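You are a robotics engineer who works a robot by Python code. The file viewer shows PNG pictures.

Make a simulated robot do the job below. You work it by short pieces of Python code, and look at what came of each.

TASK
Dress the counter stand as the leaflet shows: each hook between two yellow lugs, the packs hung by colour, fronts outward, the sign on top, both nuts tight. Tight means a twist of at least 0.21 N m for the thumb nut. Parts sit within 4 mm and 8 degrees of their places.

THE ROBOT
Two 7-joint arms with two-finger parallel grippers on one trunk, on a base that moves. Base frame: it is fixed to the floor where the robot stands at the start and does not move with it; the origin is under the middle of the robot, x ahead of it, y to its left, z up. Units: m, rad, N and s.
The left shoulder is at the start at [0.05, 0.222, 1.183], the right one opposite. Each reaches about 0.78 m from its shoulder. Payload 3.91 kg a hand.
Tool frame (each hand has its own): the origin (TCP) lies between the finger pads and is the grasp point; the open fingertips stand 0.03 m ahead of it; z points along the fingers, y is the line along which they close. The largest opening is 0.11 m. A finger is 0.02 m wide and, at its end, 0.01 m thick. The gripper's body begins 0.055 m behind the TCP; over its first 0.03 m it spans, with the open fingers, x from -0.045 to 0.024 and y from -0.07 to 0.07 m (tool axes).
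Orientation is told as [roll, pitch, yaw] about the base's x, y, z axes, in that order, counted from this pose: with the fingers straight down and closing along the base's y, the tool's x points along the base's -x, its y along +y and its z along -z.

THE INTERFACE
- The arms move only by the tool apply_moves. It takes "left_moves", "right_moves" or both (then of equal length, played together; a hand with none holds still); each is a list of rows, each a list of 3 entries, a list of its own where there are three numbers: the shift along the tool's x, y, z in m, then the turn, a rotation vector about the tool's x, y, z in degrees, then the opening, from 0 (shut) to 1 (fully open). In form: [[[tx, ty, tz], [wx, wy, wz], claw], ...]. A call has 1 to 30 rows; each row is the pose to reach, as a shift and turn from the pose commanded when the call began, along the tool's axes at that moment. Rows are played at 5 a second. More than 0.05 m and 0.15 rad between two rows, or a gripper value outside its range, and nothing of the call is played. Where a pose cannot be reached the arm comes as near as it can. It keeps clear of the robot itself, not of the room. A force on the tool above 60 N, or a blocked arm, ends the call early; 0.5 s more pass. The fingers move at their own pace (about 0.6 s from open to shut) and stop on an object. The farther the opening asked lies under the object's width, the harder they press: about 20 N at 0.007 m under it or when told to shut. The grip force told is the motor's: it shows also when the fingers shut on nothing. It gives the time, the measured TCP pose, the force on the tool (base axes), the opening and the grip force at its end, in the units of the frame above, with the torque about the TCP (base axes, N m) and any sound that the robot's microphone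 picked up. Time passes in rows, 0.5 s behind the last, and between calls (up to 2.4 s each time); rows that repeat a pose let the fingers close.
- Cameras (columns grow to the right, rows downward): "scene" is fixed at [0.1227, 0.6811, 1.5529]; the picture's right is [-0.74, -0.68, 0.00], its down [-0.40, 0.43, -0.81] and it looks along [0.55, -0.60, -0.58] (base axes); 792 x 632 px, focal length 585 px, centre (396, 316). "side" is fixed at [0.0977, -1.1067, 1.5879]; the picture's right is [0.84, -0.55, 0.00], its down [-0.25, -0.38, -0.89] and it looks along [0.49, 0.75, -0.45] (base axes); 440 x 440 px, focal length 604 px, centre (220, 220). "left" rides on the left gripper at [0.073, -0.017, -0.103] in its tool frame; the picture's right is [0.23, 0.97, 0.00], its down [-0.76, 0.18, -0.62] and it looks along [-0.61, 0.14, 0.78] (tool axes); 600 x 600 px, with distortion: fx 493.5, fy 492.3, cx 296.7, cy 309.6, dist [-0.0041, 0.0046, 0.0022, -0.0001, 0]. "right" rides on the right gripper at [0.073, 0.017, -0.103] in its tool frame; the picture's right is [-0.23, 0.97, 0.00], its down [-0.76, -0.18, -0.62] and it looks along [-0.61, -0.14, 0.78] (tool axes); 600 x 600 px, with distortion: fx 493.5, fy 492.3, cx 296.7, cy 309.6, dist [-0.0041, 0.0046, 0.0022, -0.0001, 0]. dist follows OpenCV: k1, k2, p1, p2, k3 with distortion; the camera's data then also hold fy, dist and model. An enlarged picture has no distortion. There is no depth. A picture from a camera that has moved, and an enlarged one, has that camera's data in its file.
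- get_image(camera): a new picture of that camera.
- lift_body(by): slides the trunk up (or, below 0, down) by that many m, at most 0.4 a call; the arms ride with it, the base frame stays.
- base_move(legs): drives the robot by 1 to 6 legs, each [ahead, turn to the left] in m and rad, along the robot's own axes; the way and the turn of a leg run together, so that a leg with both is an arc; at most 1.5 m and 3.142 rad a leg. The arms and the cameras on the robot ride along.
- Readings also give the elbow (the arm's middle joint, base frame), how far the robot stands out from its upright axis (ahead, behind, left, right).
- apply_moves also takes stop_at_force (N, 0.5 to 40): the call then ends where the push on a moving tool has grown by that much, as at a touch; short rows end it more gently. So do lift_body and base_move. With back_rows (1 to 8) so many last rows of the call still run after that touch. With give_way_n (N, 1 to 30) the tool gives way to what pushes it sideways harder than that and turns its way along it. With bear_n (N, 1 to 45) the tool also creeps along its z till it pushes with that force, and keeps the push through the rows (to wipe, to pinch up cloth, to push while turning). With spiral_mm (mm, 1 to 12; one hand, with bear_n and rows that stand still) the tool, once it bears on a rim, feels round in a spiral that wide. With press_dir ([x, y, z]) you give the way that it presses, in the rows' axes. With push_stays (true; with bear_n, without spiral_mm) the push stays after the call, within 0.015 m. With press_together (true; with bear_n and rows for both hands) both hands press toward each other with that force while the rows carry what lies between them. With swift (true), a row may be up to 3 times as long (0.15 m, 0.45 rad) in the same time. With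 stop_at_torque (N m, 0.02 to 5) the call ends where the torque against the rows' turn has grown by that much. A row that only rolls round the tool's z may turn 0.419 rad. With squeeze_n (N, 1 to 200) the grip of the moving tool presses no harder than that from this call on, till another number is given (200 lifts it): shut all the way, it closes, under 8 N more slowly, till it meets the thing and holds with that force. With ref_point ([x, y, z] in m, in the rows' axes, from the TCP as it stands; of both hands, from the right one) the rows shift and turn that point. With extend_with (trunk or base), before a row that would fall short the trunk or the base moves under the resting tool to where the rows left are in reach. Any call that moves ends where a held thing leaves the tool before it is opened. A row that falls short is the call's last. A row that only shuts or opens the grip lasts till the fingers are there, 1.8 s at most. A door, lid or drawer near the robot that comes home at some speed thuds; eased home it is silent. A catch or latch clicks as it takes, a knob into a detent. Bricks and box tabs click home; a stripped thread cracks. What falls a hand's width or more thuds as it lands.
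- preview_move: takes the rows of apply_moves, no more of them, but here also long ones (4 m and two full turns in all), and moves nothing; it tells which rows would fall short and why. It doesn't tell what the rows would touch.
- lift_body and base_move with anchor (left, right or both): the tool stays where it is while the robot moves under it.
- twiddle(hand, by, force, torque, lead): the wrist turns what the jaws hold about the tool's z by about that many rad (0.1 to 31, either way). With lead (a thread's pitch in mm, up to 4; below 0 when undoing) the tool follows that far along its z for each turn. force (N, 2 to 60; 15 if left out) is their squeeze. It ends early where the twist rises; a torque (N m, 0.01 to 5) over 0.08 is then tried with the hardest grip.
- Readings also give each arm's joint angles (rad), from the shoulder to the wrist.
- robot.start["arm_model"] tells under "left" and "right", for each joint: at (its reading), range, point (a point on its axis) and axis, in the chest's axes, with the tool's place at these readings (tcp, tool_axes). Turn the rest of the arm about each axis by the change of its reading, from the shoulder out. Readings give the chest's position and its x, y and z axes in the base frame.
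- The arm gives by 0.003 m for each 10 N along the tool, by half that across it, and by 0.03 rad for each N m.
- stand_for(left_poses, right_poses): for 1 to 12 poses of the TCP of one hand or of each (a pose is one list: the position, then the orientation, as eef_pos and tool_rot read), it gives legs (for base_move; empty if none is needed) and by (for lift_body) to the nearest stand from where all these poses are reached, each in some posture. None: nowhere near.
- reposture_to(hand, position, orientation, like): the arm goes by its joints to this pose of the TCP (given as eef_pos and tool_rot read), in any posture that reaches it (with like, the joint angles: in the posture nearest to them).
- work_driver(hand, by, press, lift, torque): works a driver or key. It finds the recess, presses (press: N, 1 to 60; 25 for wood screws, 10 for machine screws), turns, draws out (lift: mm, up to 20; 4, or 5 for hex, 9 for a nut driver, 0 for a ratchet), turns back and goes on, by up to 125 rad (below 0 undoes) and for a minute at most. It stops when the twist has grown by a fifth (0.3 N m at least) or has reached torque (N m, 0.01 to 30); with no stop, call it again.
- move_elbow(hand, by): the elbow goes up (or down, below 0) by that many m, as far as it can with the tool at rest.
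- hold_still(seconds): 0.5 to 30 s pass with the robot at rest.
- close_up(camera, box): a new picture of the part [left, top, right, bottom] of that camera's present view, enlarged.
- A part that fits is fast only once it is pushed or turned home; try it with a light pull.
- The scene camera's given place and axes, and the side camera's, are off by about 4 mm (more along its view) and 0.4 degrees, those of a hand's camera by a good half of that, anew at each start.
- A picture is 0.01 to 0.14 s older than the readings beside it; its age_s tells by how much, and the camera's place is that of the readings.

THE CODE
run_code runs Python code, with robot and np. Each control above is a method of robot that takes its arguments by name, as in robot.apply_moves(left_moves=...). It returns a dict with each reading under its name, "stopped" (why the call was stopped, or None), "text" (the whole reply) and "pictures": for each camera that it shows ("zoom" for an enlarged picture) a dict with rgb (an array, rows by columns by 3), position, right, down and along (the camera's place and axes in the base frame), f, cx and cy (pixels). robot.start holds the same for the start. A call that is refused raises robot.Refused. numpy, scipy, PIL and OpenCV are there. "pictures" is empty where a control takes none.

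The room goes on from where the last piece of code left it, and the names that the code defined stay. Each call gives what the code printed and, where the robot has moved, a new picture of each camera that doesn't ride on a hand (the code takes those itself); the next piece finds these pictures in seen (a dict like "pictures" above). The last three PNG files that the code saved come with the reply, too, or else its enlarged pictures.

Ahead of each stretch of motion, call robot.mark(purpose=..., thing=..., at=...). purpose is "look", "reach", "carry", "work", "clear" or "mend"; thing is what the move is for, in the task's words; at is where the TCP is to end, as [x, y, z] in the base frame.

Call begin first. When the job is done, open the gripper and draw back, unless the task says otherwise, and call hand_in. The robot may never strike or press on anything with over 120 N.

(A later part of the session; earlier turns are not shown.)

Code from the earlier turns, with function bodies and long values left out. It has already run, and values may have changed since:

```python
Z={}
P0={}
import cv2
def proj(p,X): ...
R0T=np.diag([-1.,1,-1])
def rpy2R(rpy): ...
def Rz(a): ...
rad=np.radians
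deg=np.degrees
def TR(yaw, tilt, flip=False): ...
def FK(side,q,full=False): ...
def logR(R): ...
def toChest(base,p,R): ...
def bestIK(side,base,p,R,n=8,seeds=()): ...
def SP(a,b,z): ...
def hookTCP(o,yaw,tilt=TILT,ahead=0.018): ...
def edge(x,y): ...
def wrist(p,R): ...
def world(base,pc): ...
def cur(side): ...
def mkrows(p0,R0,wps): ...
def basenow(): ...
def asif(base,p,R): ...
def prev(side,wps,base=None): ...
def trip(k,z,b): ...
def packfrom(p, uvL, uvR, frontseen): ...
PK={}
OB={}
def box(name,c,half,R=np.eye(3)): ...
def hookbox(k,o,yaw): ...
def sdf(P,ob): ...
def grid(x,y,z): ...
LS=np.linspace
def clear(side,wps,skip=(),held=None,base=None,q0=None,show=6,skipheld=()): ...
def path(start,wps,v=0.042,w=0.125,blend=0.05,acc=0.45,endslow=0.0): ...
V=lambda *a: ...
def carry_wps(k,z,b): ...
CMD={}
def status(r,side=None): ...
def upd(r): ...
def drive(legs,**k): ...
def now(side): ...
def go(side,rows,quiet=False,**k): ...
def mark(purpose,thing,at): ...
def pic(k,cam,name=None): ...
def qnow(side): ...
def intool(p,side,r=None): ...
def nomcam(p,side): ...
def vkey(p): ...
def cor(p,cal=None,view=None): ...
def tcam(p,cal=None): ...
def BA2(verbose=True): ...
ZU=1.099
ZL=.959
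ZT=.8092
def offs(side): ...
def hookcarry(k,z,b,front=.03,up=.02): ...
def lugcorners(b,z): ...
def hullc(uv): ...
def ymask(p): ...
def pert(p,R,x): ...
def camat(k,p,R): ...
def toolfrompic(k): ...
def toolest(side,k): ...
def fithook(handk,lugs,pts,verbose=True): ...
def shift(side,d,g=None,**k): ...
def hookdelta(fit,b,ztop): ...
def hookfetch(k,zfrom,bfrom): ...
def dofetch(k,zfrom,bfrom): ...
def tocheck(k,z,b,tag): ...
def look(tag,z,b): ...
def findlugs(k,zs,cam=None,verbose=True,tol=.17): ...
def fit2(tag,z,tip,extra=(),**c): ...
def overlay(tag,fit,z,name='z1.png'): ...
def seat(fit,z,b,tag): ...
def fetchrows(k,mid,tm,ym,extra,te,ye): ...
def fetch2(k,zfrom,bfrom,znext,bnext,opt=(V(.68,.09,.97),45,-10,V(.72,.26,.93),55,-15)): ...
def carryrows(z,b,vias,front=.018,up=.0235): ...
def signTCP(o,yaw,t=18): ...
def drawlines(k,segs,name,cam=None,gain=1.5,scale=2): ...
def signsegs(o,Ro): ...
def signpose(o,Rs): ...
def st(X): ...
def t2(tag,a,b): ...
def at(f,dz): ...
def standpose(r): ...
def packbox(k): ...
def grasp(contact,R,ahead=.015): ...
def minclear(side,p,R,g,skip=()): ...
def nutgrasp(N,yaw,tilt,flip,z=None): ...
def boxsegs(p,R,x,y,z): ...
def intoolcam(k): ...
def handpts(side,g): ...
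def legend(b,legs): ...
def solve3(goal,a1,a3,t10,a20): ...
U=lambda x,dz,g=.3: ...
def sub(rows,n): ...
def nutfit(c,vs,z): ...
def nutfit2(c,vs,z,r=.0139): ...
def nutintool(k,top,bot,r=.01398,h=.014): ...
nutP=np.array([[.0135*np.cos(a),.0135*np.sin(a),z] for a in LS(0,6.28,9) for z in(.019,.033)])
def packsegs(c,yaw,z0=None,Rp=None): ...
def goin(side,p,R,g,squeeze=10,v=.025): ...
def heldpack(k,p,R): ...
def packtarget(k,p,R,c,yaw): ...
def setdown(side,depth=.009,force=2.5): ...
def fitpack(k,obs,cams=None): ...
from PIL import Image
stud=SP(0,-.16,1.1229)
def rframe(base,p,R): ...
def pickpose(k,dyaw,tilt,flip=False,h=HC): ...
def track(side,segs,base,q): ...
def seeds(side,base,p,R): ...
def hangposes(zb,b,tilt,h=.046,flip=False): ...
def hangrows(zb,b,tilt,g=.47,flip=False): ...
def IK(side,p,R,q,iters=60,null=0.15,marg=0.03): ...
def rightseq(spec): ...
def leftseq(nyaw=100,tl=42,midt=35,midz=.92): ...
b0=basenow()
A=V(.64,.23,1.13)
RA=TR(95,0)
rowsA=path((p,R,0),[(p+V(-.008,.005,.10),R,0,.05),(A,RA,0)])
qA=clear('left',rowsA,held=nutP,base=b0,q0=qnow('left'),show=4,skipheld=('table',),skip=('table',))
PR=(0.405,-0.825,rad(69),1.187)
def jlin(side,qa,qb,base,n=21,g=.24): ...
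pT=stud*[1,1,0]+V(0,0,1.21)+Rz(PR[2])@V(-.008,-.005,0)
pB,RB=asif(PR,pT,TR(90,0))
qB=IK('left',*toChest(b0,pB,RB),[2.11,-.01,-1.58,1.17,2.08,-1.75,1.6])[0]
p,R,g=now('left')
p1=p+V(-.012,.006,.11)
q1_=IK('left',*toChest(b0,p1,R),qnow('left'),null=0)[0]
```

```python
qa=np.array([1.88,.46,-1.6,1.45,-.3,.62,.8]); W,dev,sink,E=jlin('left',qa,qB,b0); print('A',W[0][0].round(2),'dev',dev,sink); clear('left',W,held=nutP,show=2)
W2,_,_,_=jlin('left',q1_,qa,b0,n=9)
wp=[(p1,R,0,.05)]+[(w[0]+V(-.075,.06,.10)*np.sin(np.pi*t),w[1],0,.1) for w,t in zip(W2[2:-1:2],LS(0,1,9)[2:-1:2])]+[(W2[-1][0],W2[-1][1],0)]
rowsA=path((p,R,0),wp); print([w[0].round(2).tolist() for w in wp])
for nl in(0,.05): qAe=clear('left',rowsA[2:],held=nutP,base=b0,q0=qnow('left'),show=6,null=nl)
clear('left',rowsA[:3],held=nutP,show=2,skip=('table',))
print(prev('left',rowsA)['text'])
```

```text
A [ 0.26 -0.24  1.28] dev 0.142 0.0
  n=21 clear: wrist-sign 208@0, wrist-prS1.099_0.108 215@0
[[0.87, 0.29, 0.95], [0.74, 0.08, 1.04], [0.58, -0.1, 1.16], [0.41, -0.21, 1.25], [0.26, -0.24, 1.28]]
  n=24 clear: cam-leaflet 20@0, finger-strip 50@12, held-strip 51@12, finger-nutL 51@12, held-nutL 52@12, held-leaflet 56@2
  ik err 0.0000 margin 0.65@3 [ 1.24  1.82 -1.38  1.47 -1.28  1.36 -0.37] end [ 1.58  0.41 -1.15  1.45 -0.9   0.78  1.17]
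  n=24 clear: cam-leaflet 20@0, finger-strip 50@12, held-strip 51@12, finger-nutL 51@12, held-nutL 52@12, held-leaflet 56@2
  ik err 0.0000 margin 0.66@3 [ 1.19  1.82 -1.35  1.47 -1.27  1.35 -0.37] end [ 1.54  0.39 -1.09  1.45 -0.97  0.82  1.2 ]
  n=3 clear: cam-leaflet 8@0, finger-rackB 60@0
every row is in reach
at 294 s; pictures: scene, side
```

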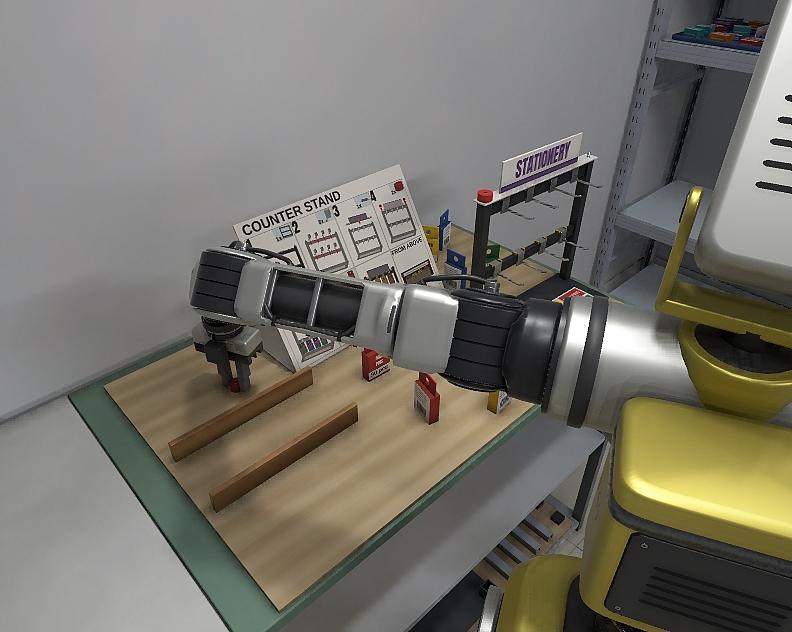

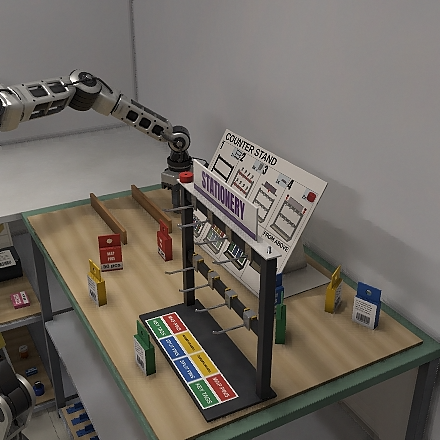

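```python
def zat2(k,cam,X,half):
    u,v=proj(cor(P0[cam]),X); Z[k]=robot.close_up(camera=cam,box=[float(u-half),float(v-half),float(u+half),float(v+half)])['pictures']['zoom']; Z[k]['cam']=cam; return Z[k]
def hooksegs(zb,b):
    return [[SP(-.008,b,zb-.018),SP(-.063,b,zb-.017),SP(-.0717,b,zb-.012)]]
BS=[.108,.036,-.036,-.108]
for nm,zb in(('U',ZU),('L',ZL)):
    for j,bb in enumerate((.072,-.072)):
        zat2('hs%s%d'%(nm,j),'scene',SP(-.04,bb,zb-.015),33); zat2('hd%s%d'%(nm,j),'side',SP(-.04,bb,zb-.015),36)
print(Z['hsU0']['rgb'].shape,Z['hdU0']['rgb'].shape)
def ov(k,pts,gain=1.4):
    im=np.clip(np.asarray(Z[k]['rgb']).astype(float)*gain,0,255).astype(np.uint8).copy(); c=cor(Z[k])
    for X in pts:
        u,v=proj(c,X); cv2.circle(im,(int(u*16-8),int(v*16-8)),3*16,(255,0,0),1,cv2.LINE_AA,4)
    return im
pts=[X for zb in(ZU,ZL) for b in BS for X in hooksegs(zb,b)[0]]
for c in 'sd':
    ims=[[ov('h%s%s%d'%(c,nm,j),pts) for j in(0,1)] for nm in'UL']
    Image.fromarray(np.vstack([np.hstack(r) for r in ims])).save('hooks_%s.png'%c)
```

```text
(632, 792, 3) (440, 440, 3)
at 294 s; pictures: hooks_s.png, hooks_d.png
```

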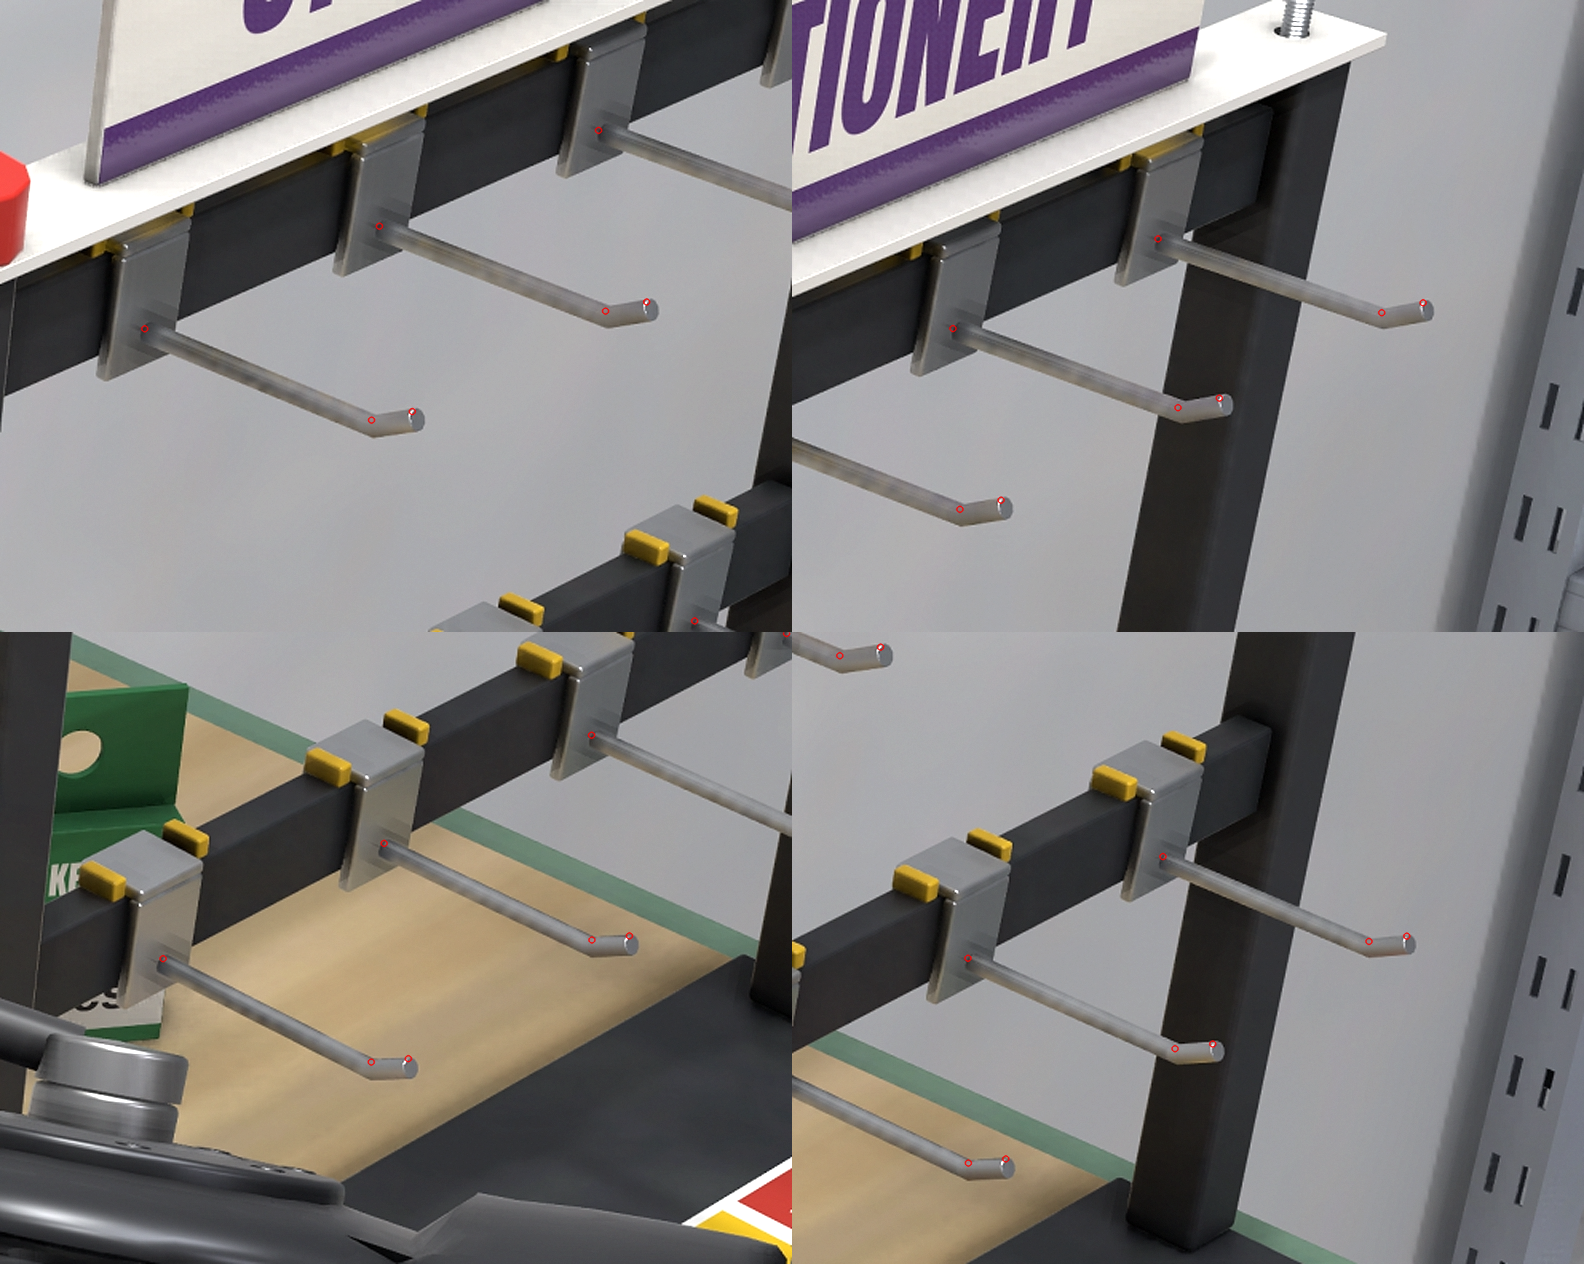

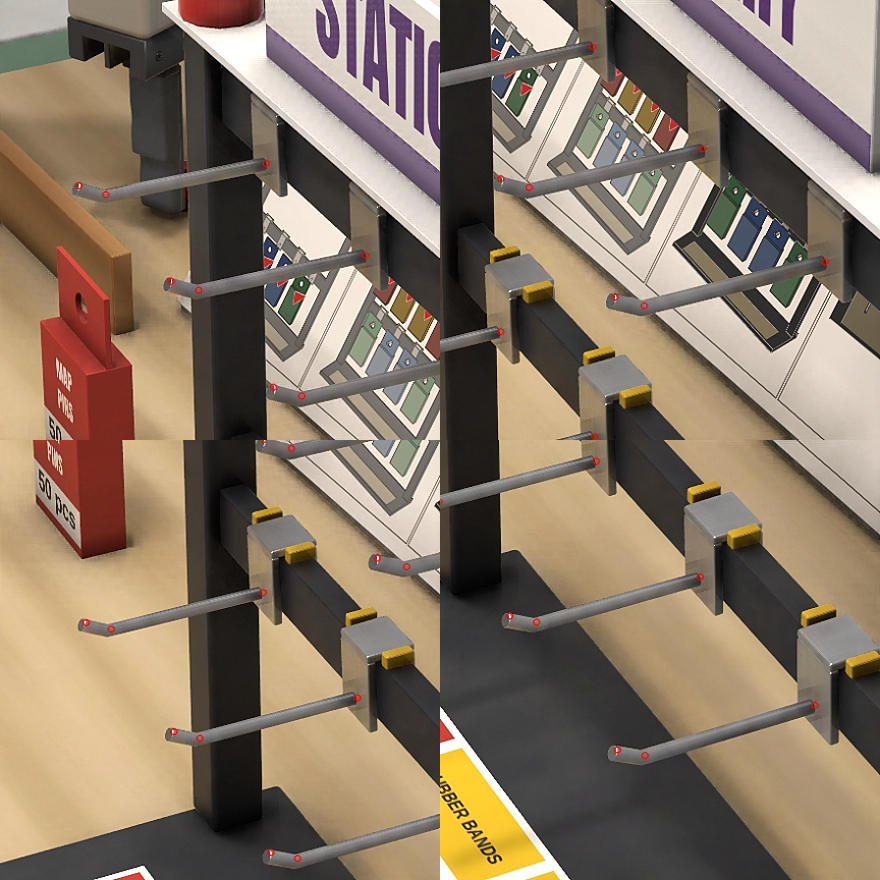

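```python
def ovl(k,segs,gain=1.4,scale=1,cam=None):
    drawlines(k,segs,'/tmp/_o.png',gain=gain,scale=scale,cam=cam); return np.asarray(Image.open('/tmp/_o.png'))
allseg=lambda ks:[s for k in ks for s in packsegs(PK[k]['c'],PK[k]['yaw'])]
ks=['B2','Y2','G2','B1']
for k in ks:
    zat2('ps'+k,'scene',PK[k]['c']+V(0,0,ZT+.046),26); zat2('pd'+k,'side',PK[k]['c']+V(0,0,ZT+.046),32)
Image.fromarray(np.vstack([np.hstack([ovl('ps'+k,allseg([k])) for k in kk]) for kk in(ks[:2],ks[2:])])).save('ps.png')
Image.fromarray(np.vstack([np.hstack([ovl('pd'+k,allseg([k]),scale=2) for k in kk]) for kk in(ks[:2],ks[2:])])).save('pd.png')
```

```text
at 294 s; pictures: ps.png, _o.png, pd.png
```

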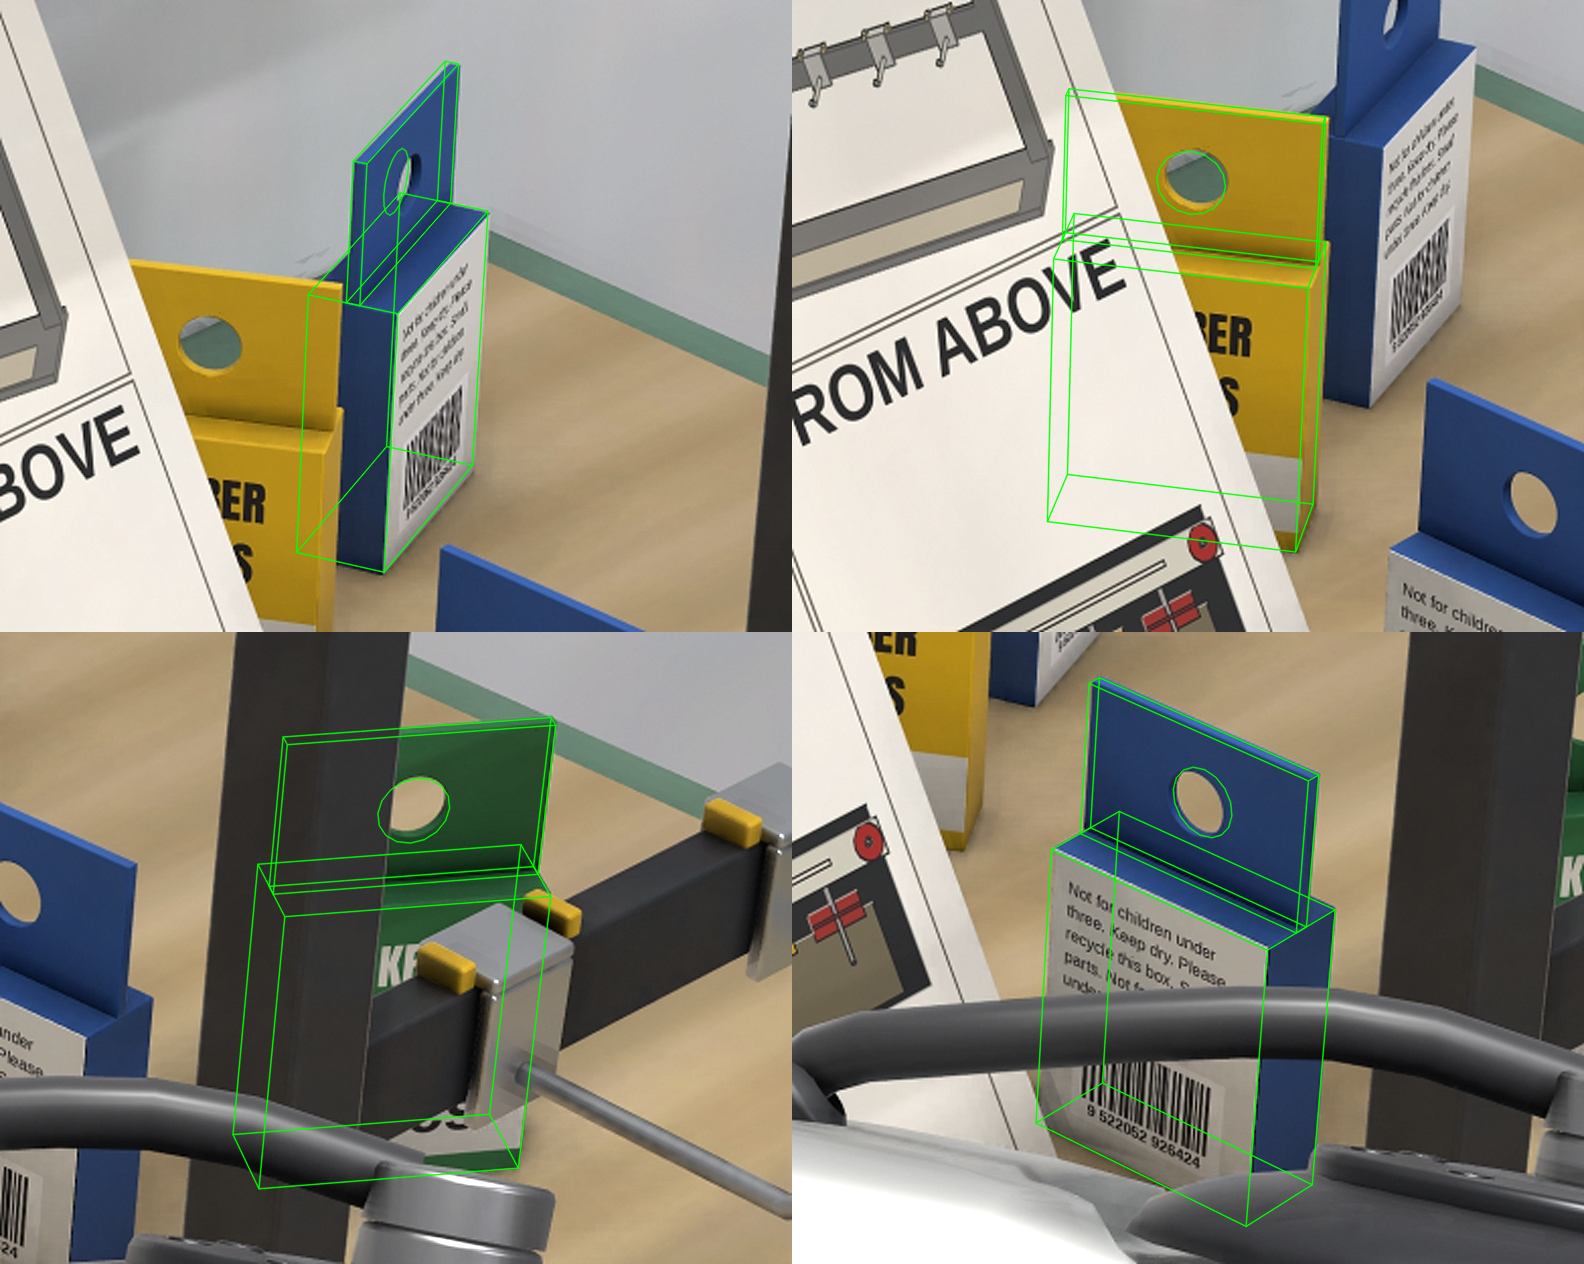

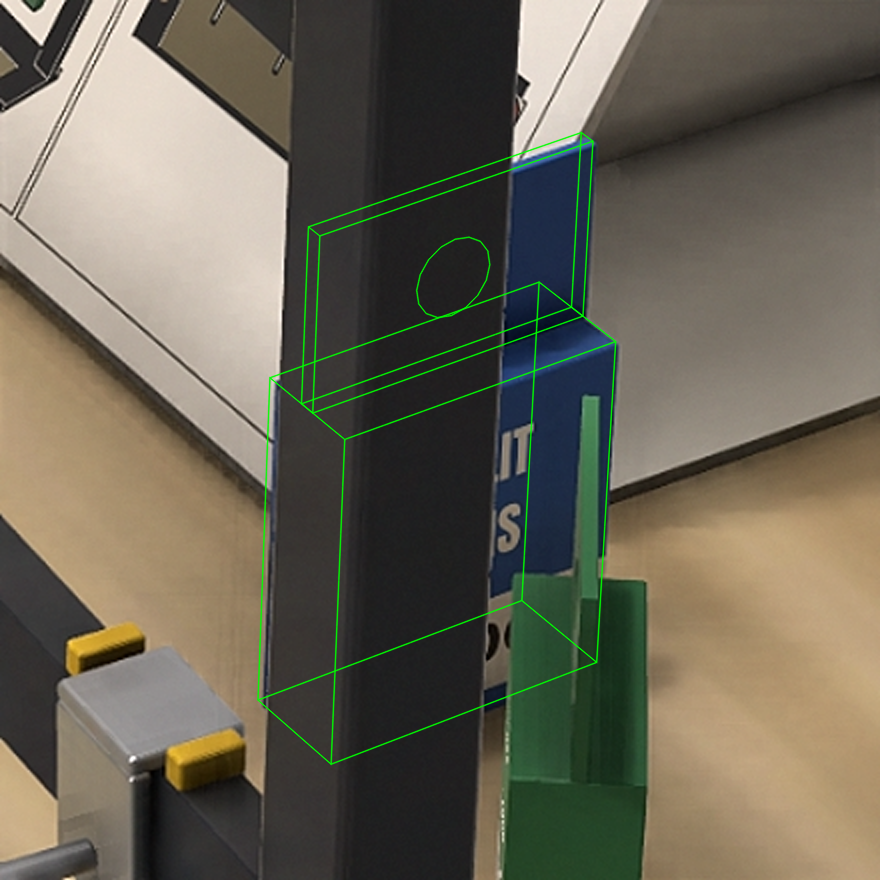

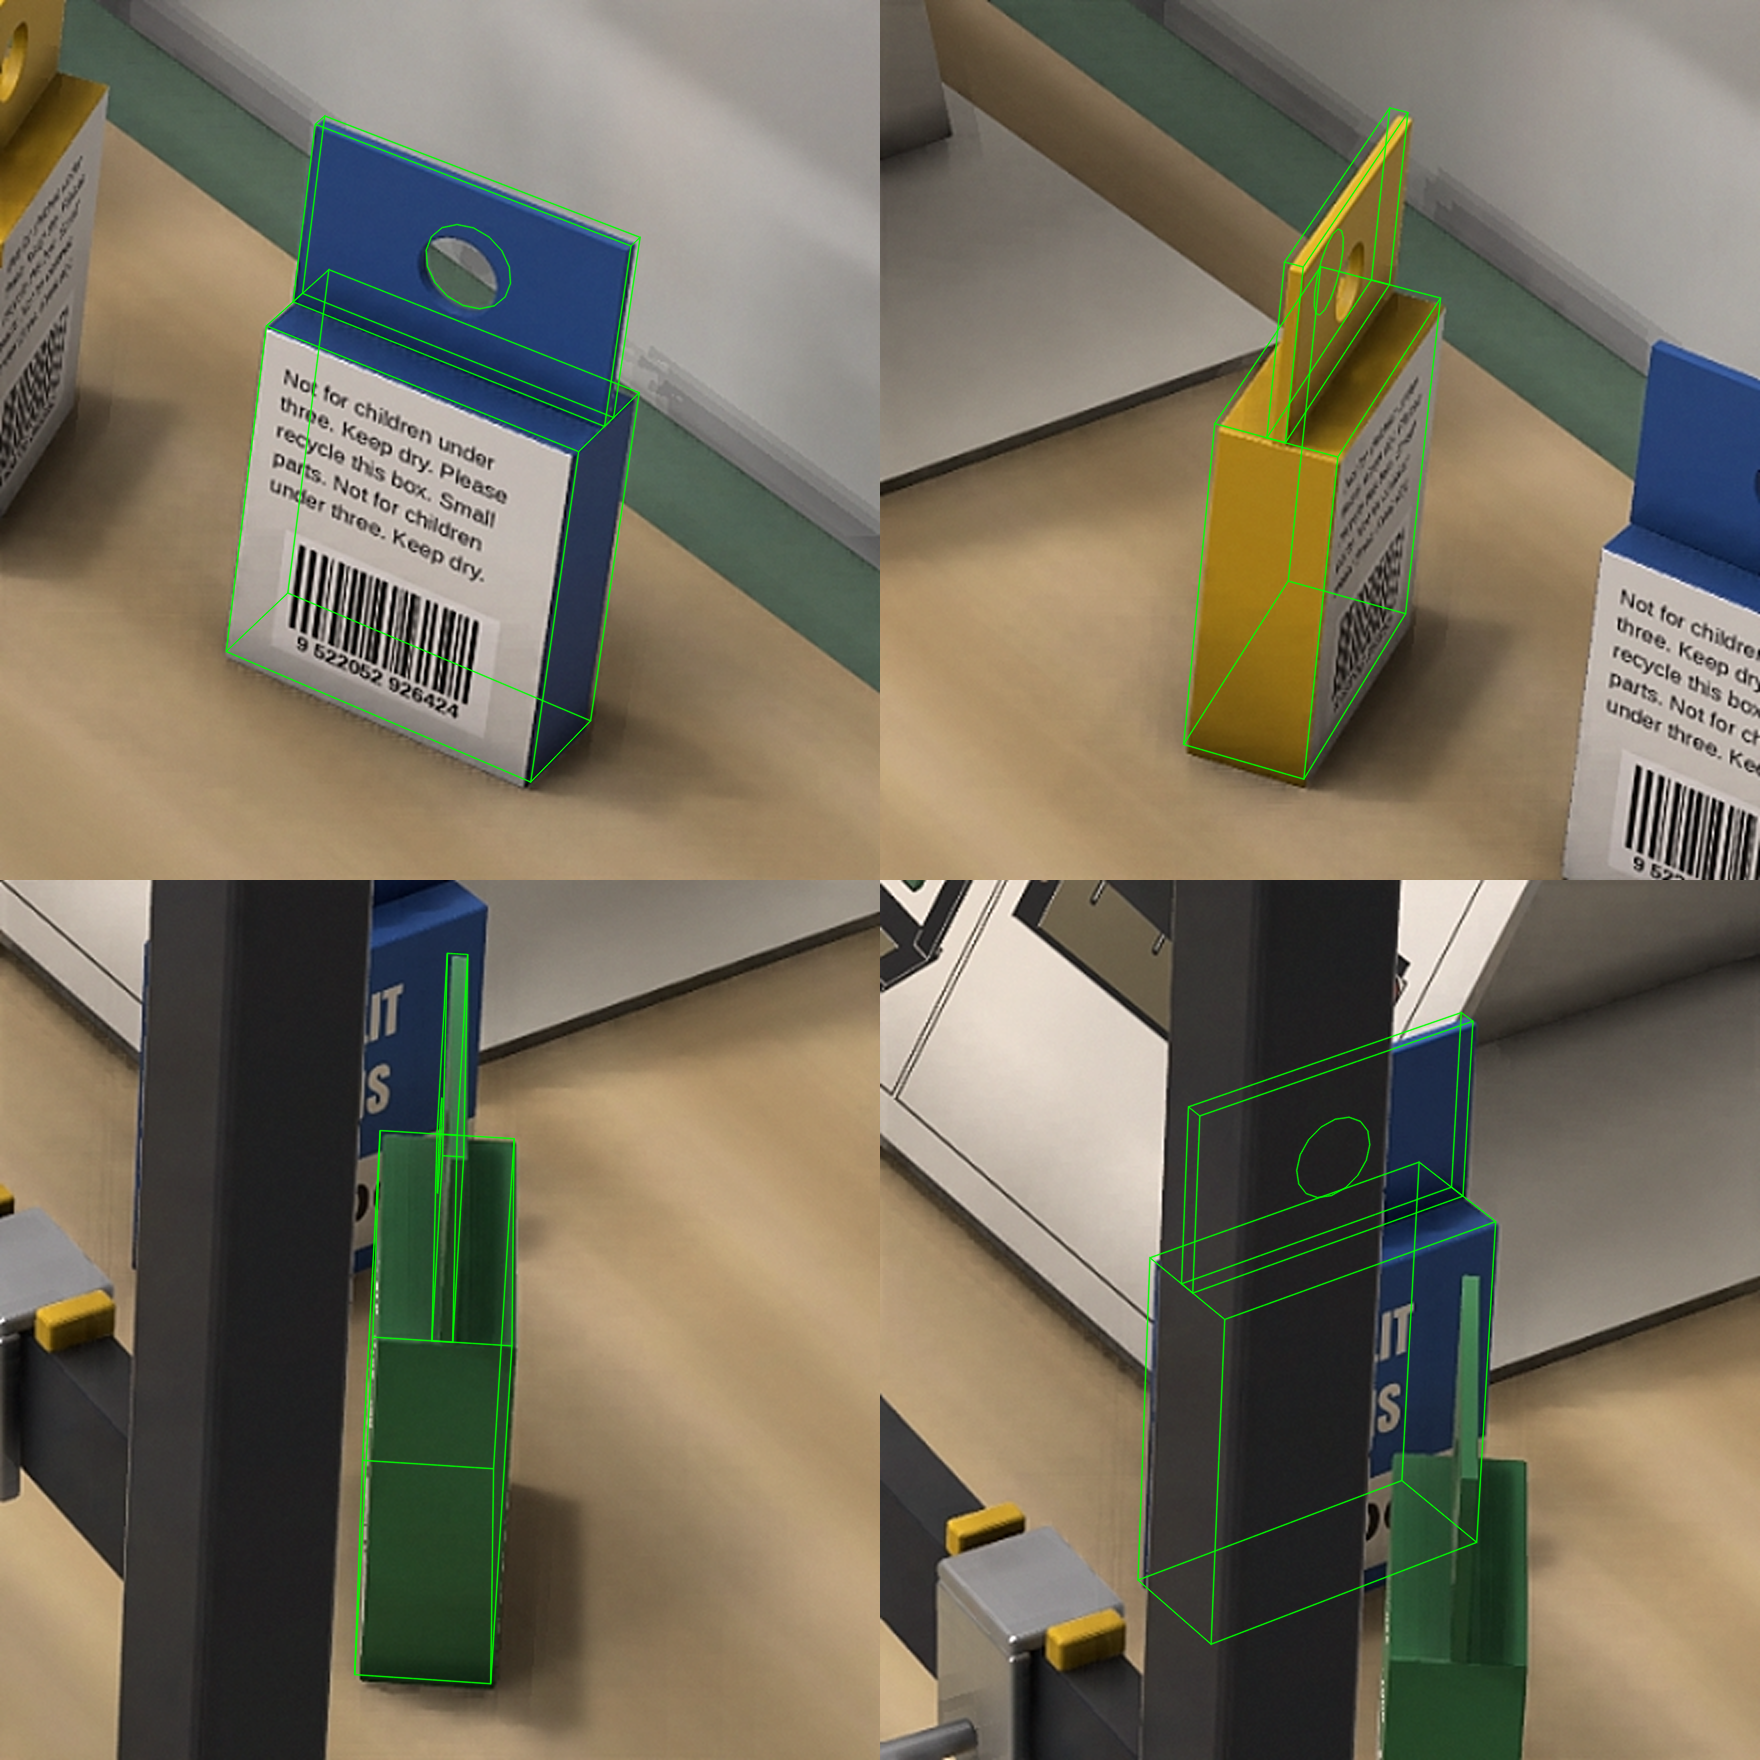

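```python
from scipy.spatial.transform import Rotation as Rot
def R2rpy(R):
    e=Rot.from_matrix(R@R0T.T).as_euler('xyz'); assert np.abs(rpy2R(e)-R).max()<1e-6; return [float(x) for x in e]
print(R2rpy(RB))
mark('carry','thumb nut',pB)
r=go('left',rowsA)
qa=qnow('left'); b0=basenow(); W,dev,sink,E=jlin('left',qa,qB,b0); print('dev',dev,sink); clear('left',W,held=nutP,show=2)
```

```text
[0.0, 0.0, -0.8168629669294016]
left p[0.2552, -0.2442, 1.2777] rpy[78.27, -13.98, 117.63] F[-0.2, 0.3, 0.0] T[0.0, -0.03, 0.01] w0.0264 g19.7 q[1.57, 0.4, -1.13, 1.45, -0.92, 0.79, 1.18] el[0.5678, 0.0548, 1.1952]
t299.4 stop=None base[0.147, 0.2383, -1.18] chestz 1.1867 {"left joints allow a turn about the tool's z of": [4.363, -2.967]}
   off mm [-2.  -1.3 -0.4] deg [-0.07 -0.25  0.12]
dev 0.16 0.0
  n=21 clear: wrist-sign 210@0, wrist-prS1.099_0.108 217@0
at 299 s; pictures: scene, side
```

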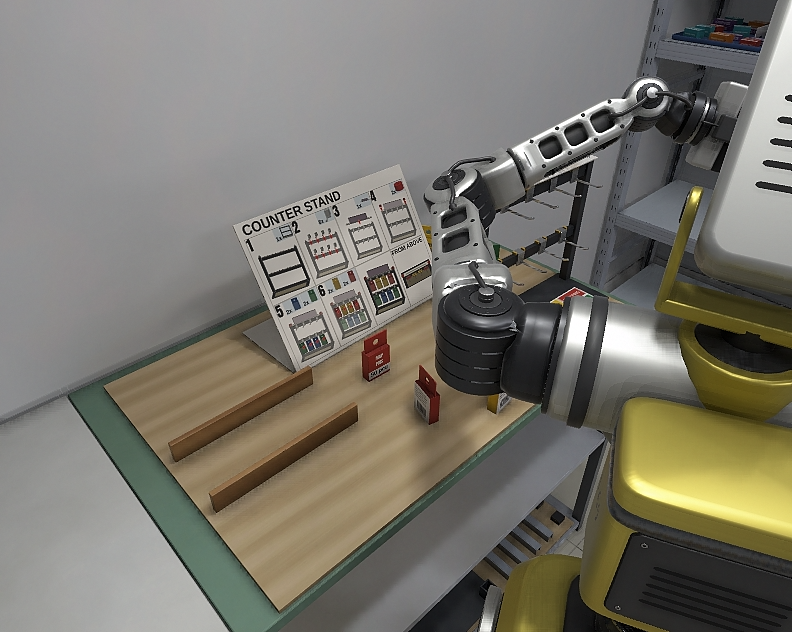

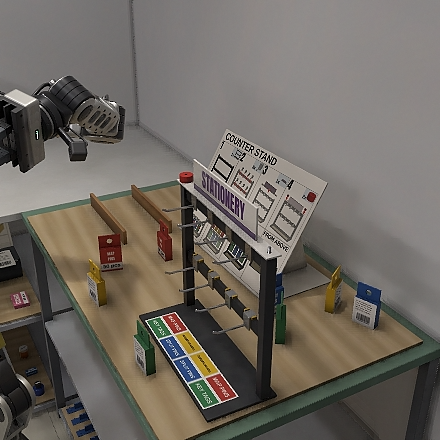

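```python
def repo(side,p,R,q):
    r=robot.reposture_to(hand=side,position=[float(x) for x in p],orientation=R2rpy(R),like=[float(x) for x in q]); upd(r); CMD.pop(side,None); status(r,side); print('   off mm',((cur(side)[0]-p)*1000).round(1),r['stands out']); return r
r=repo('left',pB,RB,qB)
if not r['stopped'] and r['left_gripper_width']>.02:
    pW=world(b0,V(.39,-.25,0)); pW[2]=.94; RW=TR(15+deg(b0[2]),50)
    qW,e,m=IK('right',*toChest(b0,pW,RW),[-.1,.35,-.2,2.2,.3,-1.0,0],null=0)
    mark('reach','green pack behind the stand',pW)
    r=repo('right',pW,RW,qW)
```

```text
Traceback (most recent call last):
  File "code129", line 3, in <module>
    r=repo('left',pB,RB,qB)
  File "code129", line 2, in repo
    r=robot.reposture_to(hand=side,position=[float(x) for x in p],orientation=R2rpy(R),like=[float(x) for x in q]); upd(r); CMD.pop(side,None); status(r,side); print('   off mm',((cur(side)[0]-p)*1000).round(1),r['stands out']); return r
Refused: it found no way there; nothing moved
at 299 s; pictures: scene, side
```

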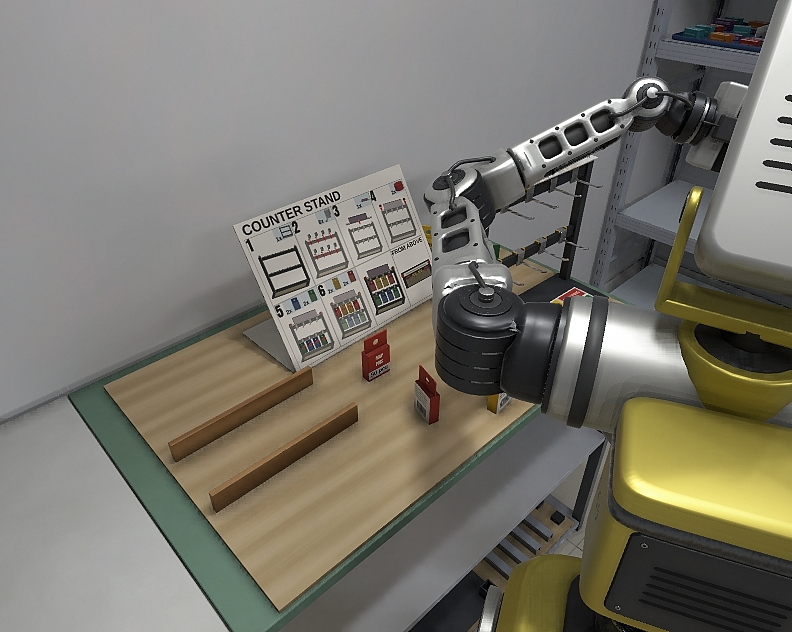

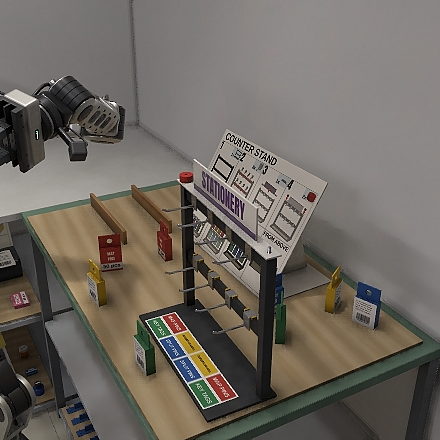

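```python
pW=world(b0,V(.39,-.25,0)); pW[2]=.94; RW=TR(15+deg(b0[2]),50)
qW,e,m=IK('right',*toChest(b0,pW,RW),[-.1,.35,-.2,2.2,.3,-1.0,0],null=0)
mark('reach','green pack behind the stand',pW)
try:
    r=repo('right',pW,RW,qW)
    mark('carry','thumb nut',pB)
    r=repo('left',pB,RB,qB)
except robot.Refused as e: print('refused',e)
```

```text
refused it found no way there; nothing moved
at 299 s; pictures: scene, side
```

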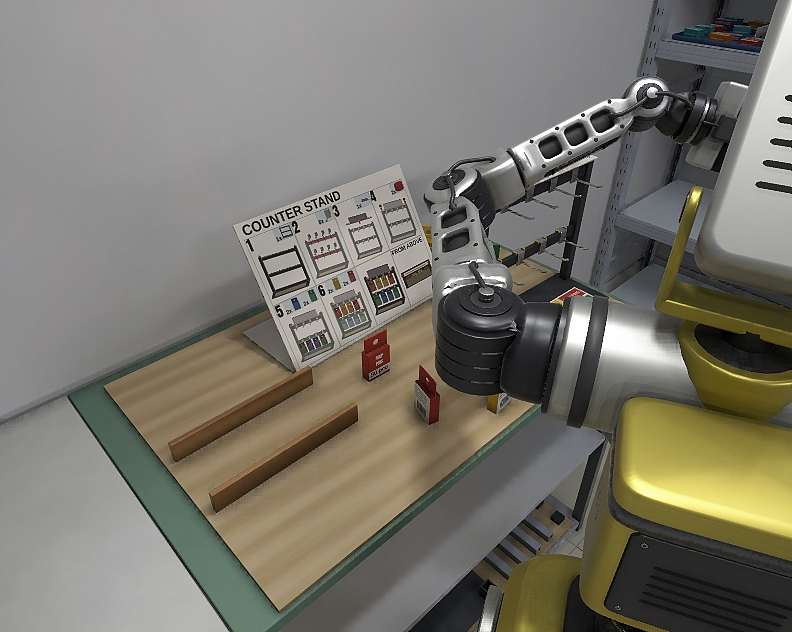

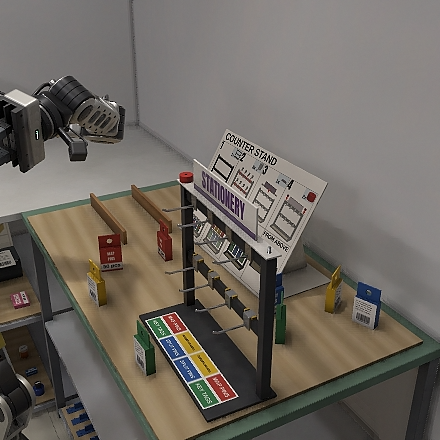

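```python
def jrows(side,qs,base,g,v=.042,w=.125):
    W=[]
    for qa_,qb_ in zip(qs[:-1],qs[1:]):
        n=int(np.abs(qb_-qa_).max()/.15)+2
        for t in LS(0,1,n)[1:]:
            t_,R_=FK(side,qa_+(qb_-qa_)*t); W.append((world(base,t_),Rz(base[2])@R_,g,.01))
    return W
def simrows(side,rows,base,q,null=0,sub=2,show=True,start=None):
    Q=[]; E=0; last=start or now(side)
    for p_,R_,g_ in rows:
        for t in LS(0,1,sub+1)[1:]:
            pp=last[0]+(p_-last[0])*t; RR=last[1]@cv2.Rodrigues(logR(last[1].T@R_)*t)[0]
            q,e,m=IK(side,*toChest(base,pp,RR),q,iters=12,null=null); E=max(E,e)
        Q.append(q); last=(p_,R_)
    if show: print(np.array(Q).round(2)[::2],'\n end',Q[-1].round(2),'err',round(E,4))
    return np.array(Q)
b0=basenow(); qa=qnow('left')
q2_=np.array([1.65,.33,-1.15,1.40,-.75,-.45,1.15]); q3_=np.array([1.95,.1,-1.5,1.25,1.0,-.75,.9])
W=jrows('left',[qa,q2_,q3_,qB],b0,0); W[-1]=(pB,RB,0)
rowsB=path(now('left'),W); print(len(rowsB),[r_[0].round(2).tolist() for r_ in rowsB[::4]])
Q=simrows('left',rowsB,b0,qa); clear('left',rowsB,held=nutP,show=2)
print(prev('left',rowsB[:30])['text'])
```

```text
36 [[0.26, -0.25, 1.29], [0.27, -0.29, 1.37], [0.33, -0.31, 1.44], [0.35, -0.33, 1.45], [0.31, -0.36, 1.4], [0.26, -0.36, 1.33], [0.25, -0.34, 1.28], [0.25, -0.29, 1.23], [0.24, -0.21, 1.21]]
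[[ 1.57  0.4  -1.12  1.45 -0.92  0.76  1.18]
 [ 1.56  0.37 -1.09  1.44 -0.96  0.57  1.21]
 [ 1.56  0.35 -1.07  1.43 -1.    0.33  1.26]
 [ 1.6   0.35 -1.12  1.42 -1.03  0.06  1.35]
 [ 1.71  0.37 -1.26  1.41 -0.91 -0.26  1.38]
 [ 1.74  0.36 -1.29  1.4  -0.76 -0.51  1.3 ]
 [ 1.79  0.31 -1.35  1.37 -0.44 -0.54  1.25]
 [ 1.85  0.26 -1.42  1.34 -0.11 -0.57  1.22]
 [ 1.91  0.21 -1.49  1.32  0.23 -0.6   1.17]
 [ 1.97  0.17 -1.56  1.29  0.58 -0.62  1.1 ]
 [ 2.    0.12 -1.59  1.26  0.93 -0.67  0.99]
 [ 2.    0.09 -1.57  1.25  1.13 -0.81  0.99]
 [ 2.    0.07 -1.54  1.23  1.27 -0.97  1.07]
 [ 2.01  0.05 -1.52  1.22  1.4  -1.13  1.17]
 [ 2.01  0.03 -1.5   1.21  1.53 -1.3   1.27]
 [ 2.02  0.   -1.49  1.19  1.67 -1.47  1.39]
 [ 2.02 -0.02 -1.47  1.18  1.81 -1.65  1.51]
 [ 2.03 -0.04 -1.46  1.17  1.94 -1.8   1.63]] 
 end [ 2.03 -0.04 -1.46  1.17  1.97 -1.82  1.65] err 0.0
  n=36 clear: wrist-sign 209@0, wrist-prS1.099_0.108 217@0
every row is in reach
at 299 s; pictures: scene, side
```

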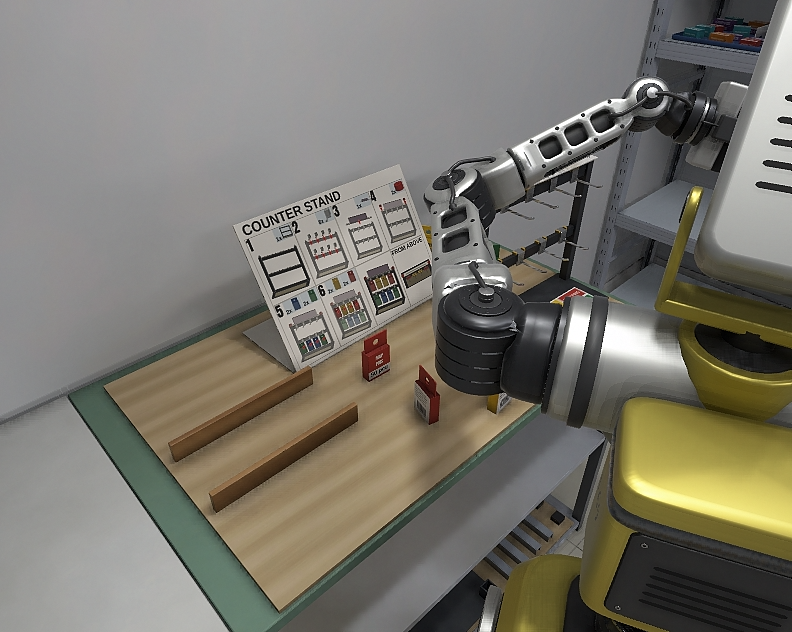

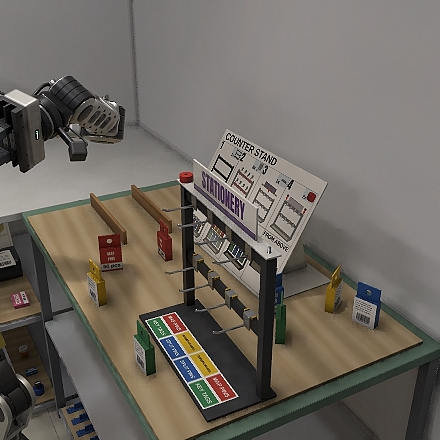

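```python
q2_=np.array([1.68,.33,-1.2,1.40,-.7,-.28,1.15]); q3_=np.array([1.95,.12,-1.5,1.27,.9,-.55,.7])
W=jrows('left',[qa,q2_,q3_,qB],b0,0); W[-1]=(pB,RB,0)
rowsB=path(now('left'),W,w=.138); print(len(rowsB))
ok=True
for nl in(0,.02):
    Q=simrows('left',rowsB,b0,qa,null=nl,show=nl==0); ok&=Q[-1][5]<-1.5; print(np.abs(np.diff(Q,axis=0)).max())
t=prev('left',rowsB[:30])['text']; print(t,ok)
if ok and 'every row' in t and len(rowsB)<=30:
    mark('carry','thumb nut',pB); r=go('left',rowsB)
```

```text
32
[[ 1.57  0.4  -1.12  1.45 -0.92  0.76  1.18]
 [ 1.56  0.36 -1.09  1.44 -0.96  0.55  1.23]
 [ 1.58  0.34 -1.09  1.43 -1.    0.28  1.3 ]
 [ 1.68  0.35 -1.22  1.41 -1.   -0.06  1.44]
 [ 1.81  0.35 -1.4   1.39 -0.74 -0.37  1.41]
 [ 1.92  0.29 -1.53  1.36 -0.36 -0.41  1.4 ]
 [ 2.05  0.21 -1.7   1.32  0.04 -0.41  1.4 ]
 [ 2.21  0.12 -1.9   1.29  0.47 -0.34  1.4 ]
 [ 2.39 -0.01 -2.17  1.27  0.97 -0.22  1.41]
 [ 2.49 -0.09 -2.32  1.26  1.73 -0.21  1.05]
 [ 2.43 -0.06 -2.19  1.24  1.92 -0.45  0.97]
 [ 2.41 -0.06 -2.14  1.23  2.07 -0.65  1.  ]
 [ 2.41 -0.07 -2.11  1.21  2.21 -0.86  1.08]
 [ 2.41 -0.08 -2.09  1.2   2.34 -1.06  1.17]
 [ 2.42 -0.1  -2.08  1.18  2.46 -1.28  1.27]
 [ 2.43 -0.12 -2.08  1.17  2.57 -1.47  1.36]] 
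 end [ 2.43 -0.12 -2.08  1.17  2.59 -1.5   1.38] err 0.0
0.41959789202265396
0.2732149725163946
every row is in reach True
at 299 s; pictures: scene, side
```

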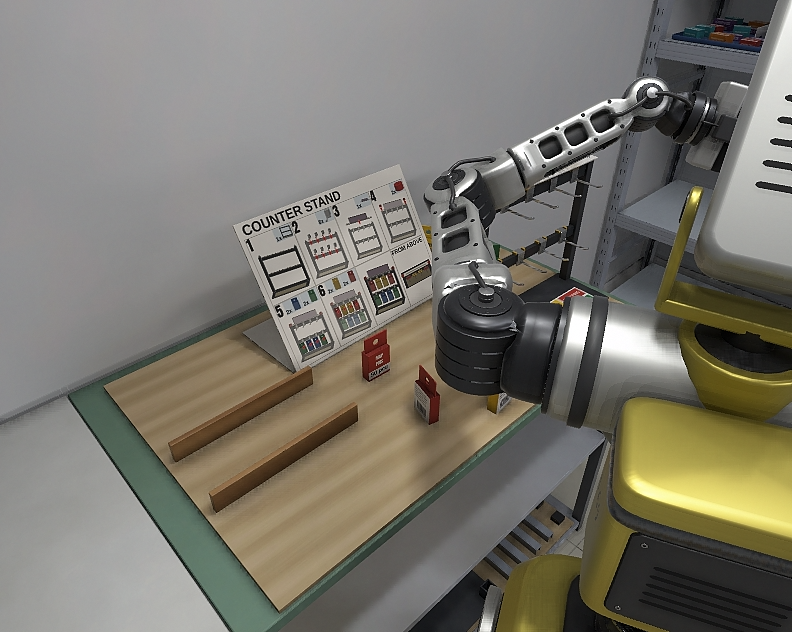

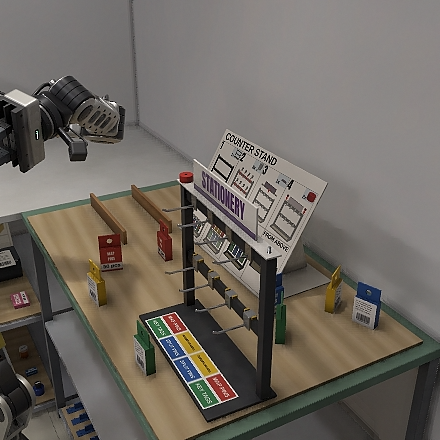

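```python
q2_=np.array([1.65,.33,-1.15,1.40,-.72,-.47,1.15]); q3_=np.array([1.95,.1,-1.5,1.25,1.0,-.8,.9])
rows1=path(now('left'),jrows('left',[qa,q2_],b0,0),w=.135); Q=simrows('left',rows1,b0,qa,show=False); print(len(rows1),Q[-1].round(2),prev('left',rows1)['text'])
mark('carry','thumb nut',pB); r=go('left',rows1)
qa2=qnow('left')
if qa2[5]<-.25 and not r['stopped']:
    W=jrows('left',[qa2,q3_,qB],b0,0); W[-1]=(pB,RB,0); rows2=path(now('left'),W[1:],w=.135)
    Q=simrows('left',rows2,b0,qa2,show=False); t=prev('left',rows2)['text']; print(len(rows2),Q[-1].round(2),t)
    if 'every row' in t and Q[-1][5]<0: r=go('left',rows2)
```

```text
12 [ 1.75  0.36 -1.3   1.4  -0.74 -0.54  1.3 ] every row is in reach
left p[0.3669, -0.3071, 1.4689] rpy[138.66, -28.88, 137.97] F[0.1, 0.3, -0.1] T[0.0, 0.01, 0.0] w0.0264 g20.4 q[1.75, 0.37, -1.3, 1.4, -0.73, -0.53, 1.3] el[0.5556, 0.0532, 1.2437]
t302.3 stop=None base[0.147, 0.2383, -1.18] chestz 1.1838 {"left joints allow a turn about the tool's z of": [5.236, -4.538]}
   off mm [-0.9  0.3  0.5] deg [ 0.08  0.03 -0.16]
24 [ 1.96 -0.05 -1.35  1.17  1.87 -1.89  1.68] every row is in reach
left p[0.234, -0.1647, 1.2077] rpy[0.0, 0.0, -46.81] F[1.3, -0.5, -0.8] T[0.02, -0.01, 0.0] w0.0264 g19.7 q[2.02, -0.04, -1.44, 1.18, 1.96, -1.83, 1.66] el[0.44, 0.0185, 1.3173]
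t307.5 stop=None base[0.147, 0.2382, -1.18] chestz 1.185 {"left joints allow a turn about the tool's z of": [4.712, -1.396]}
   off mm [-1.1  1.5 -1.9] deg [ 0.    0.   -0.01]
at 307 s; pictures: scene, side
```

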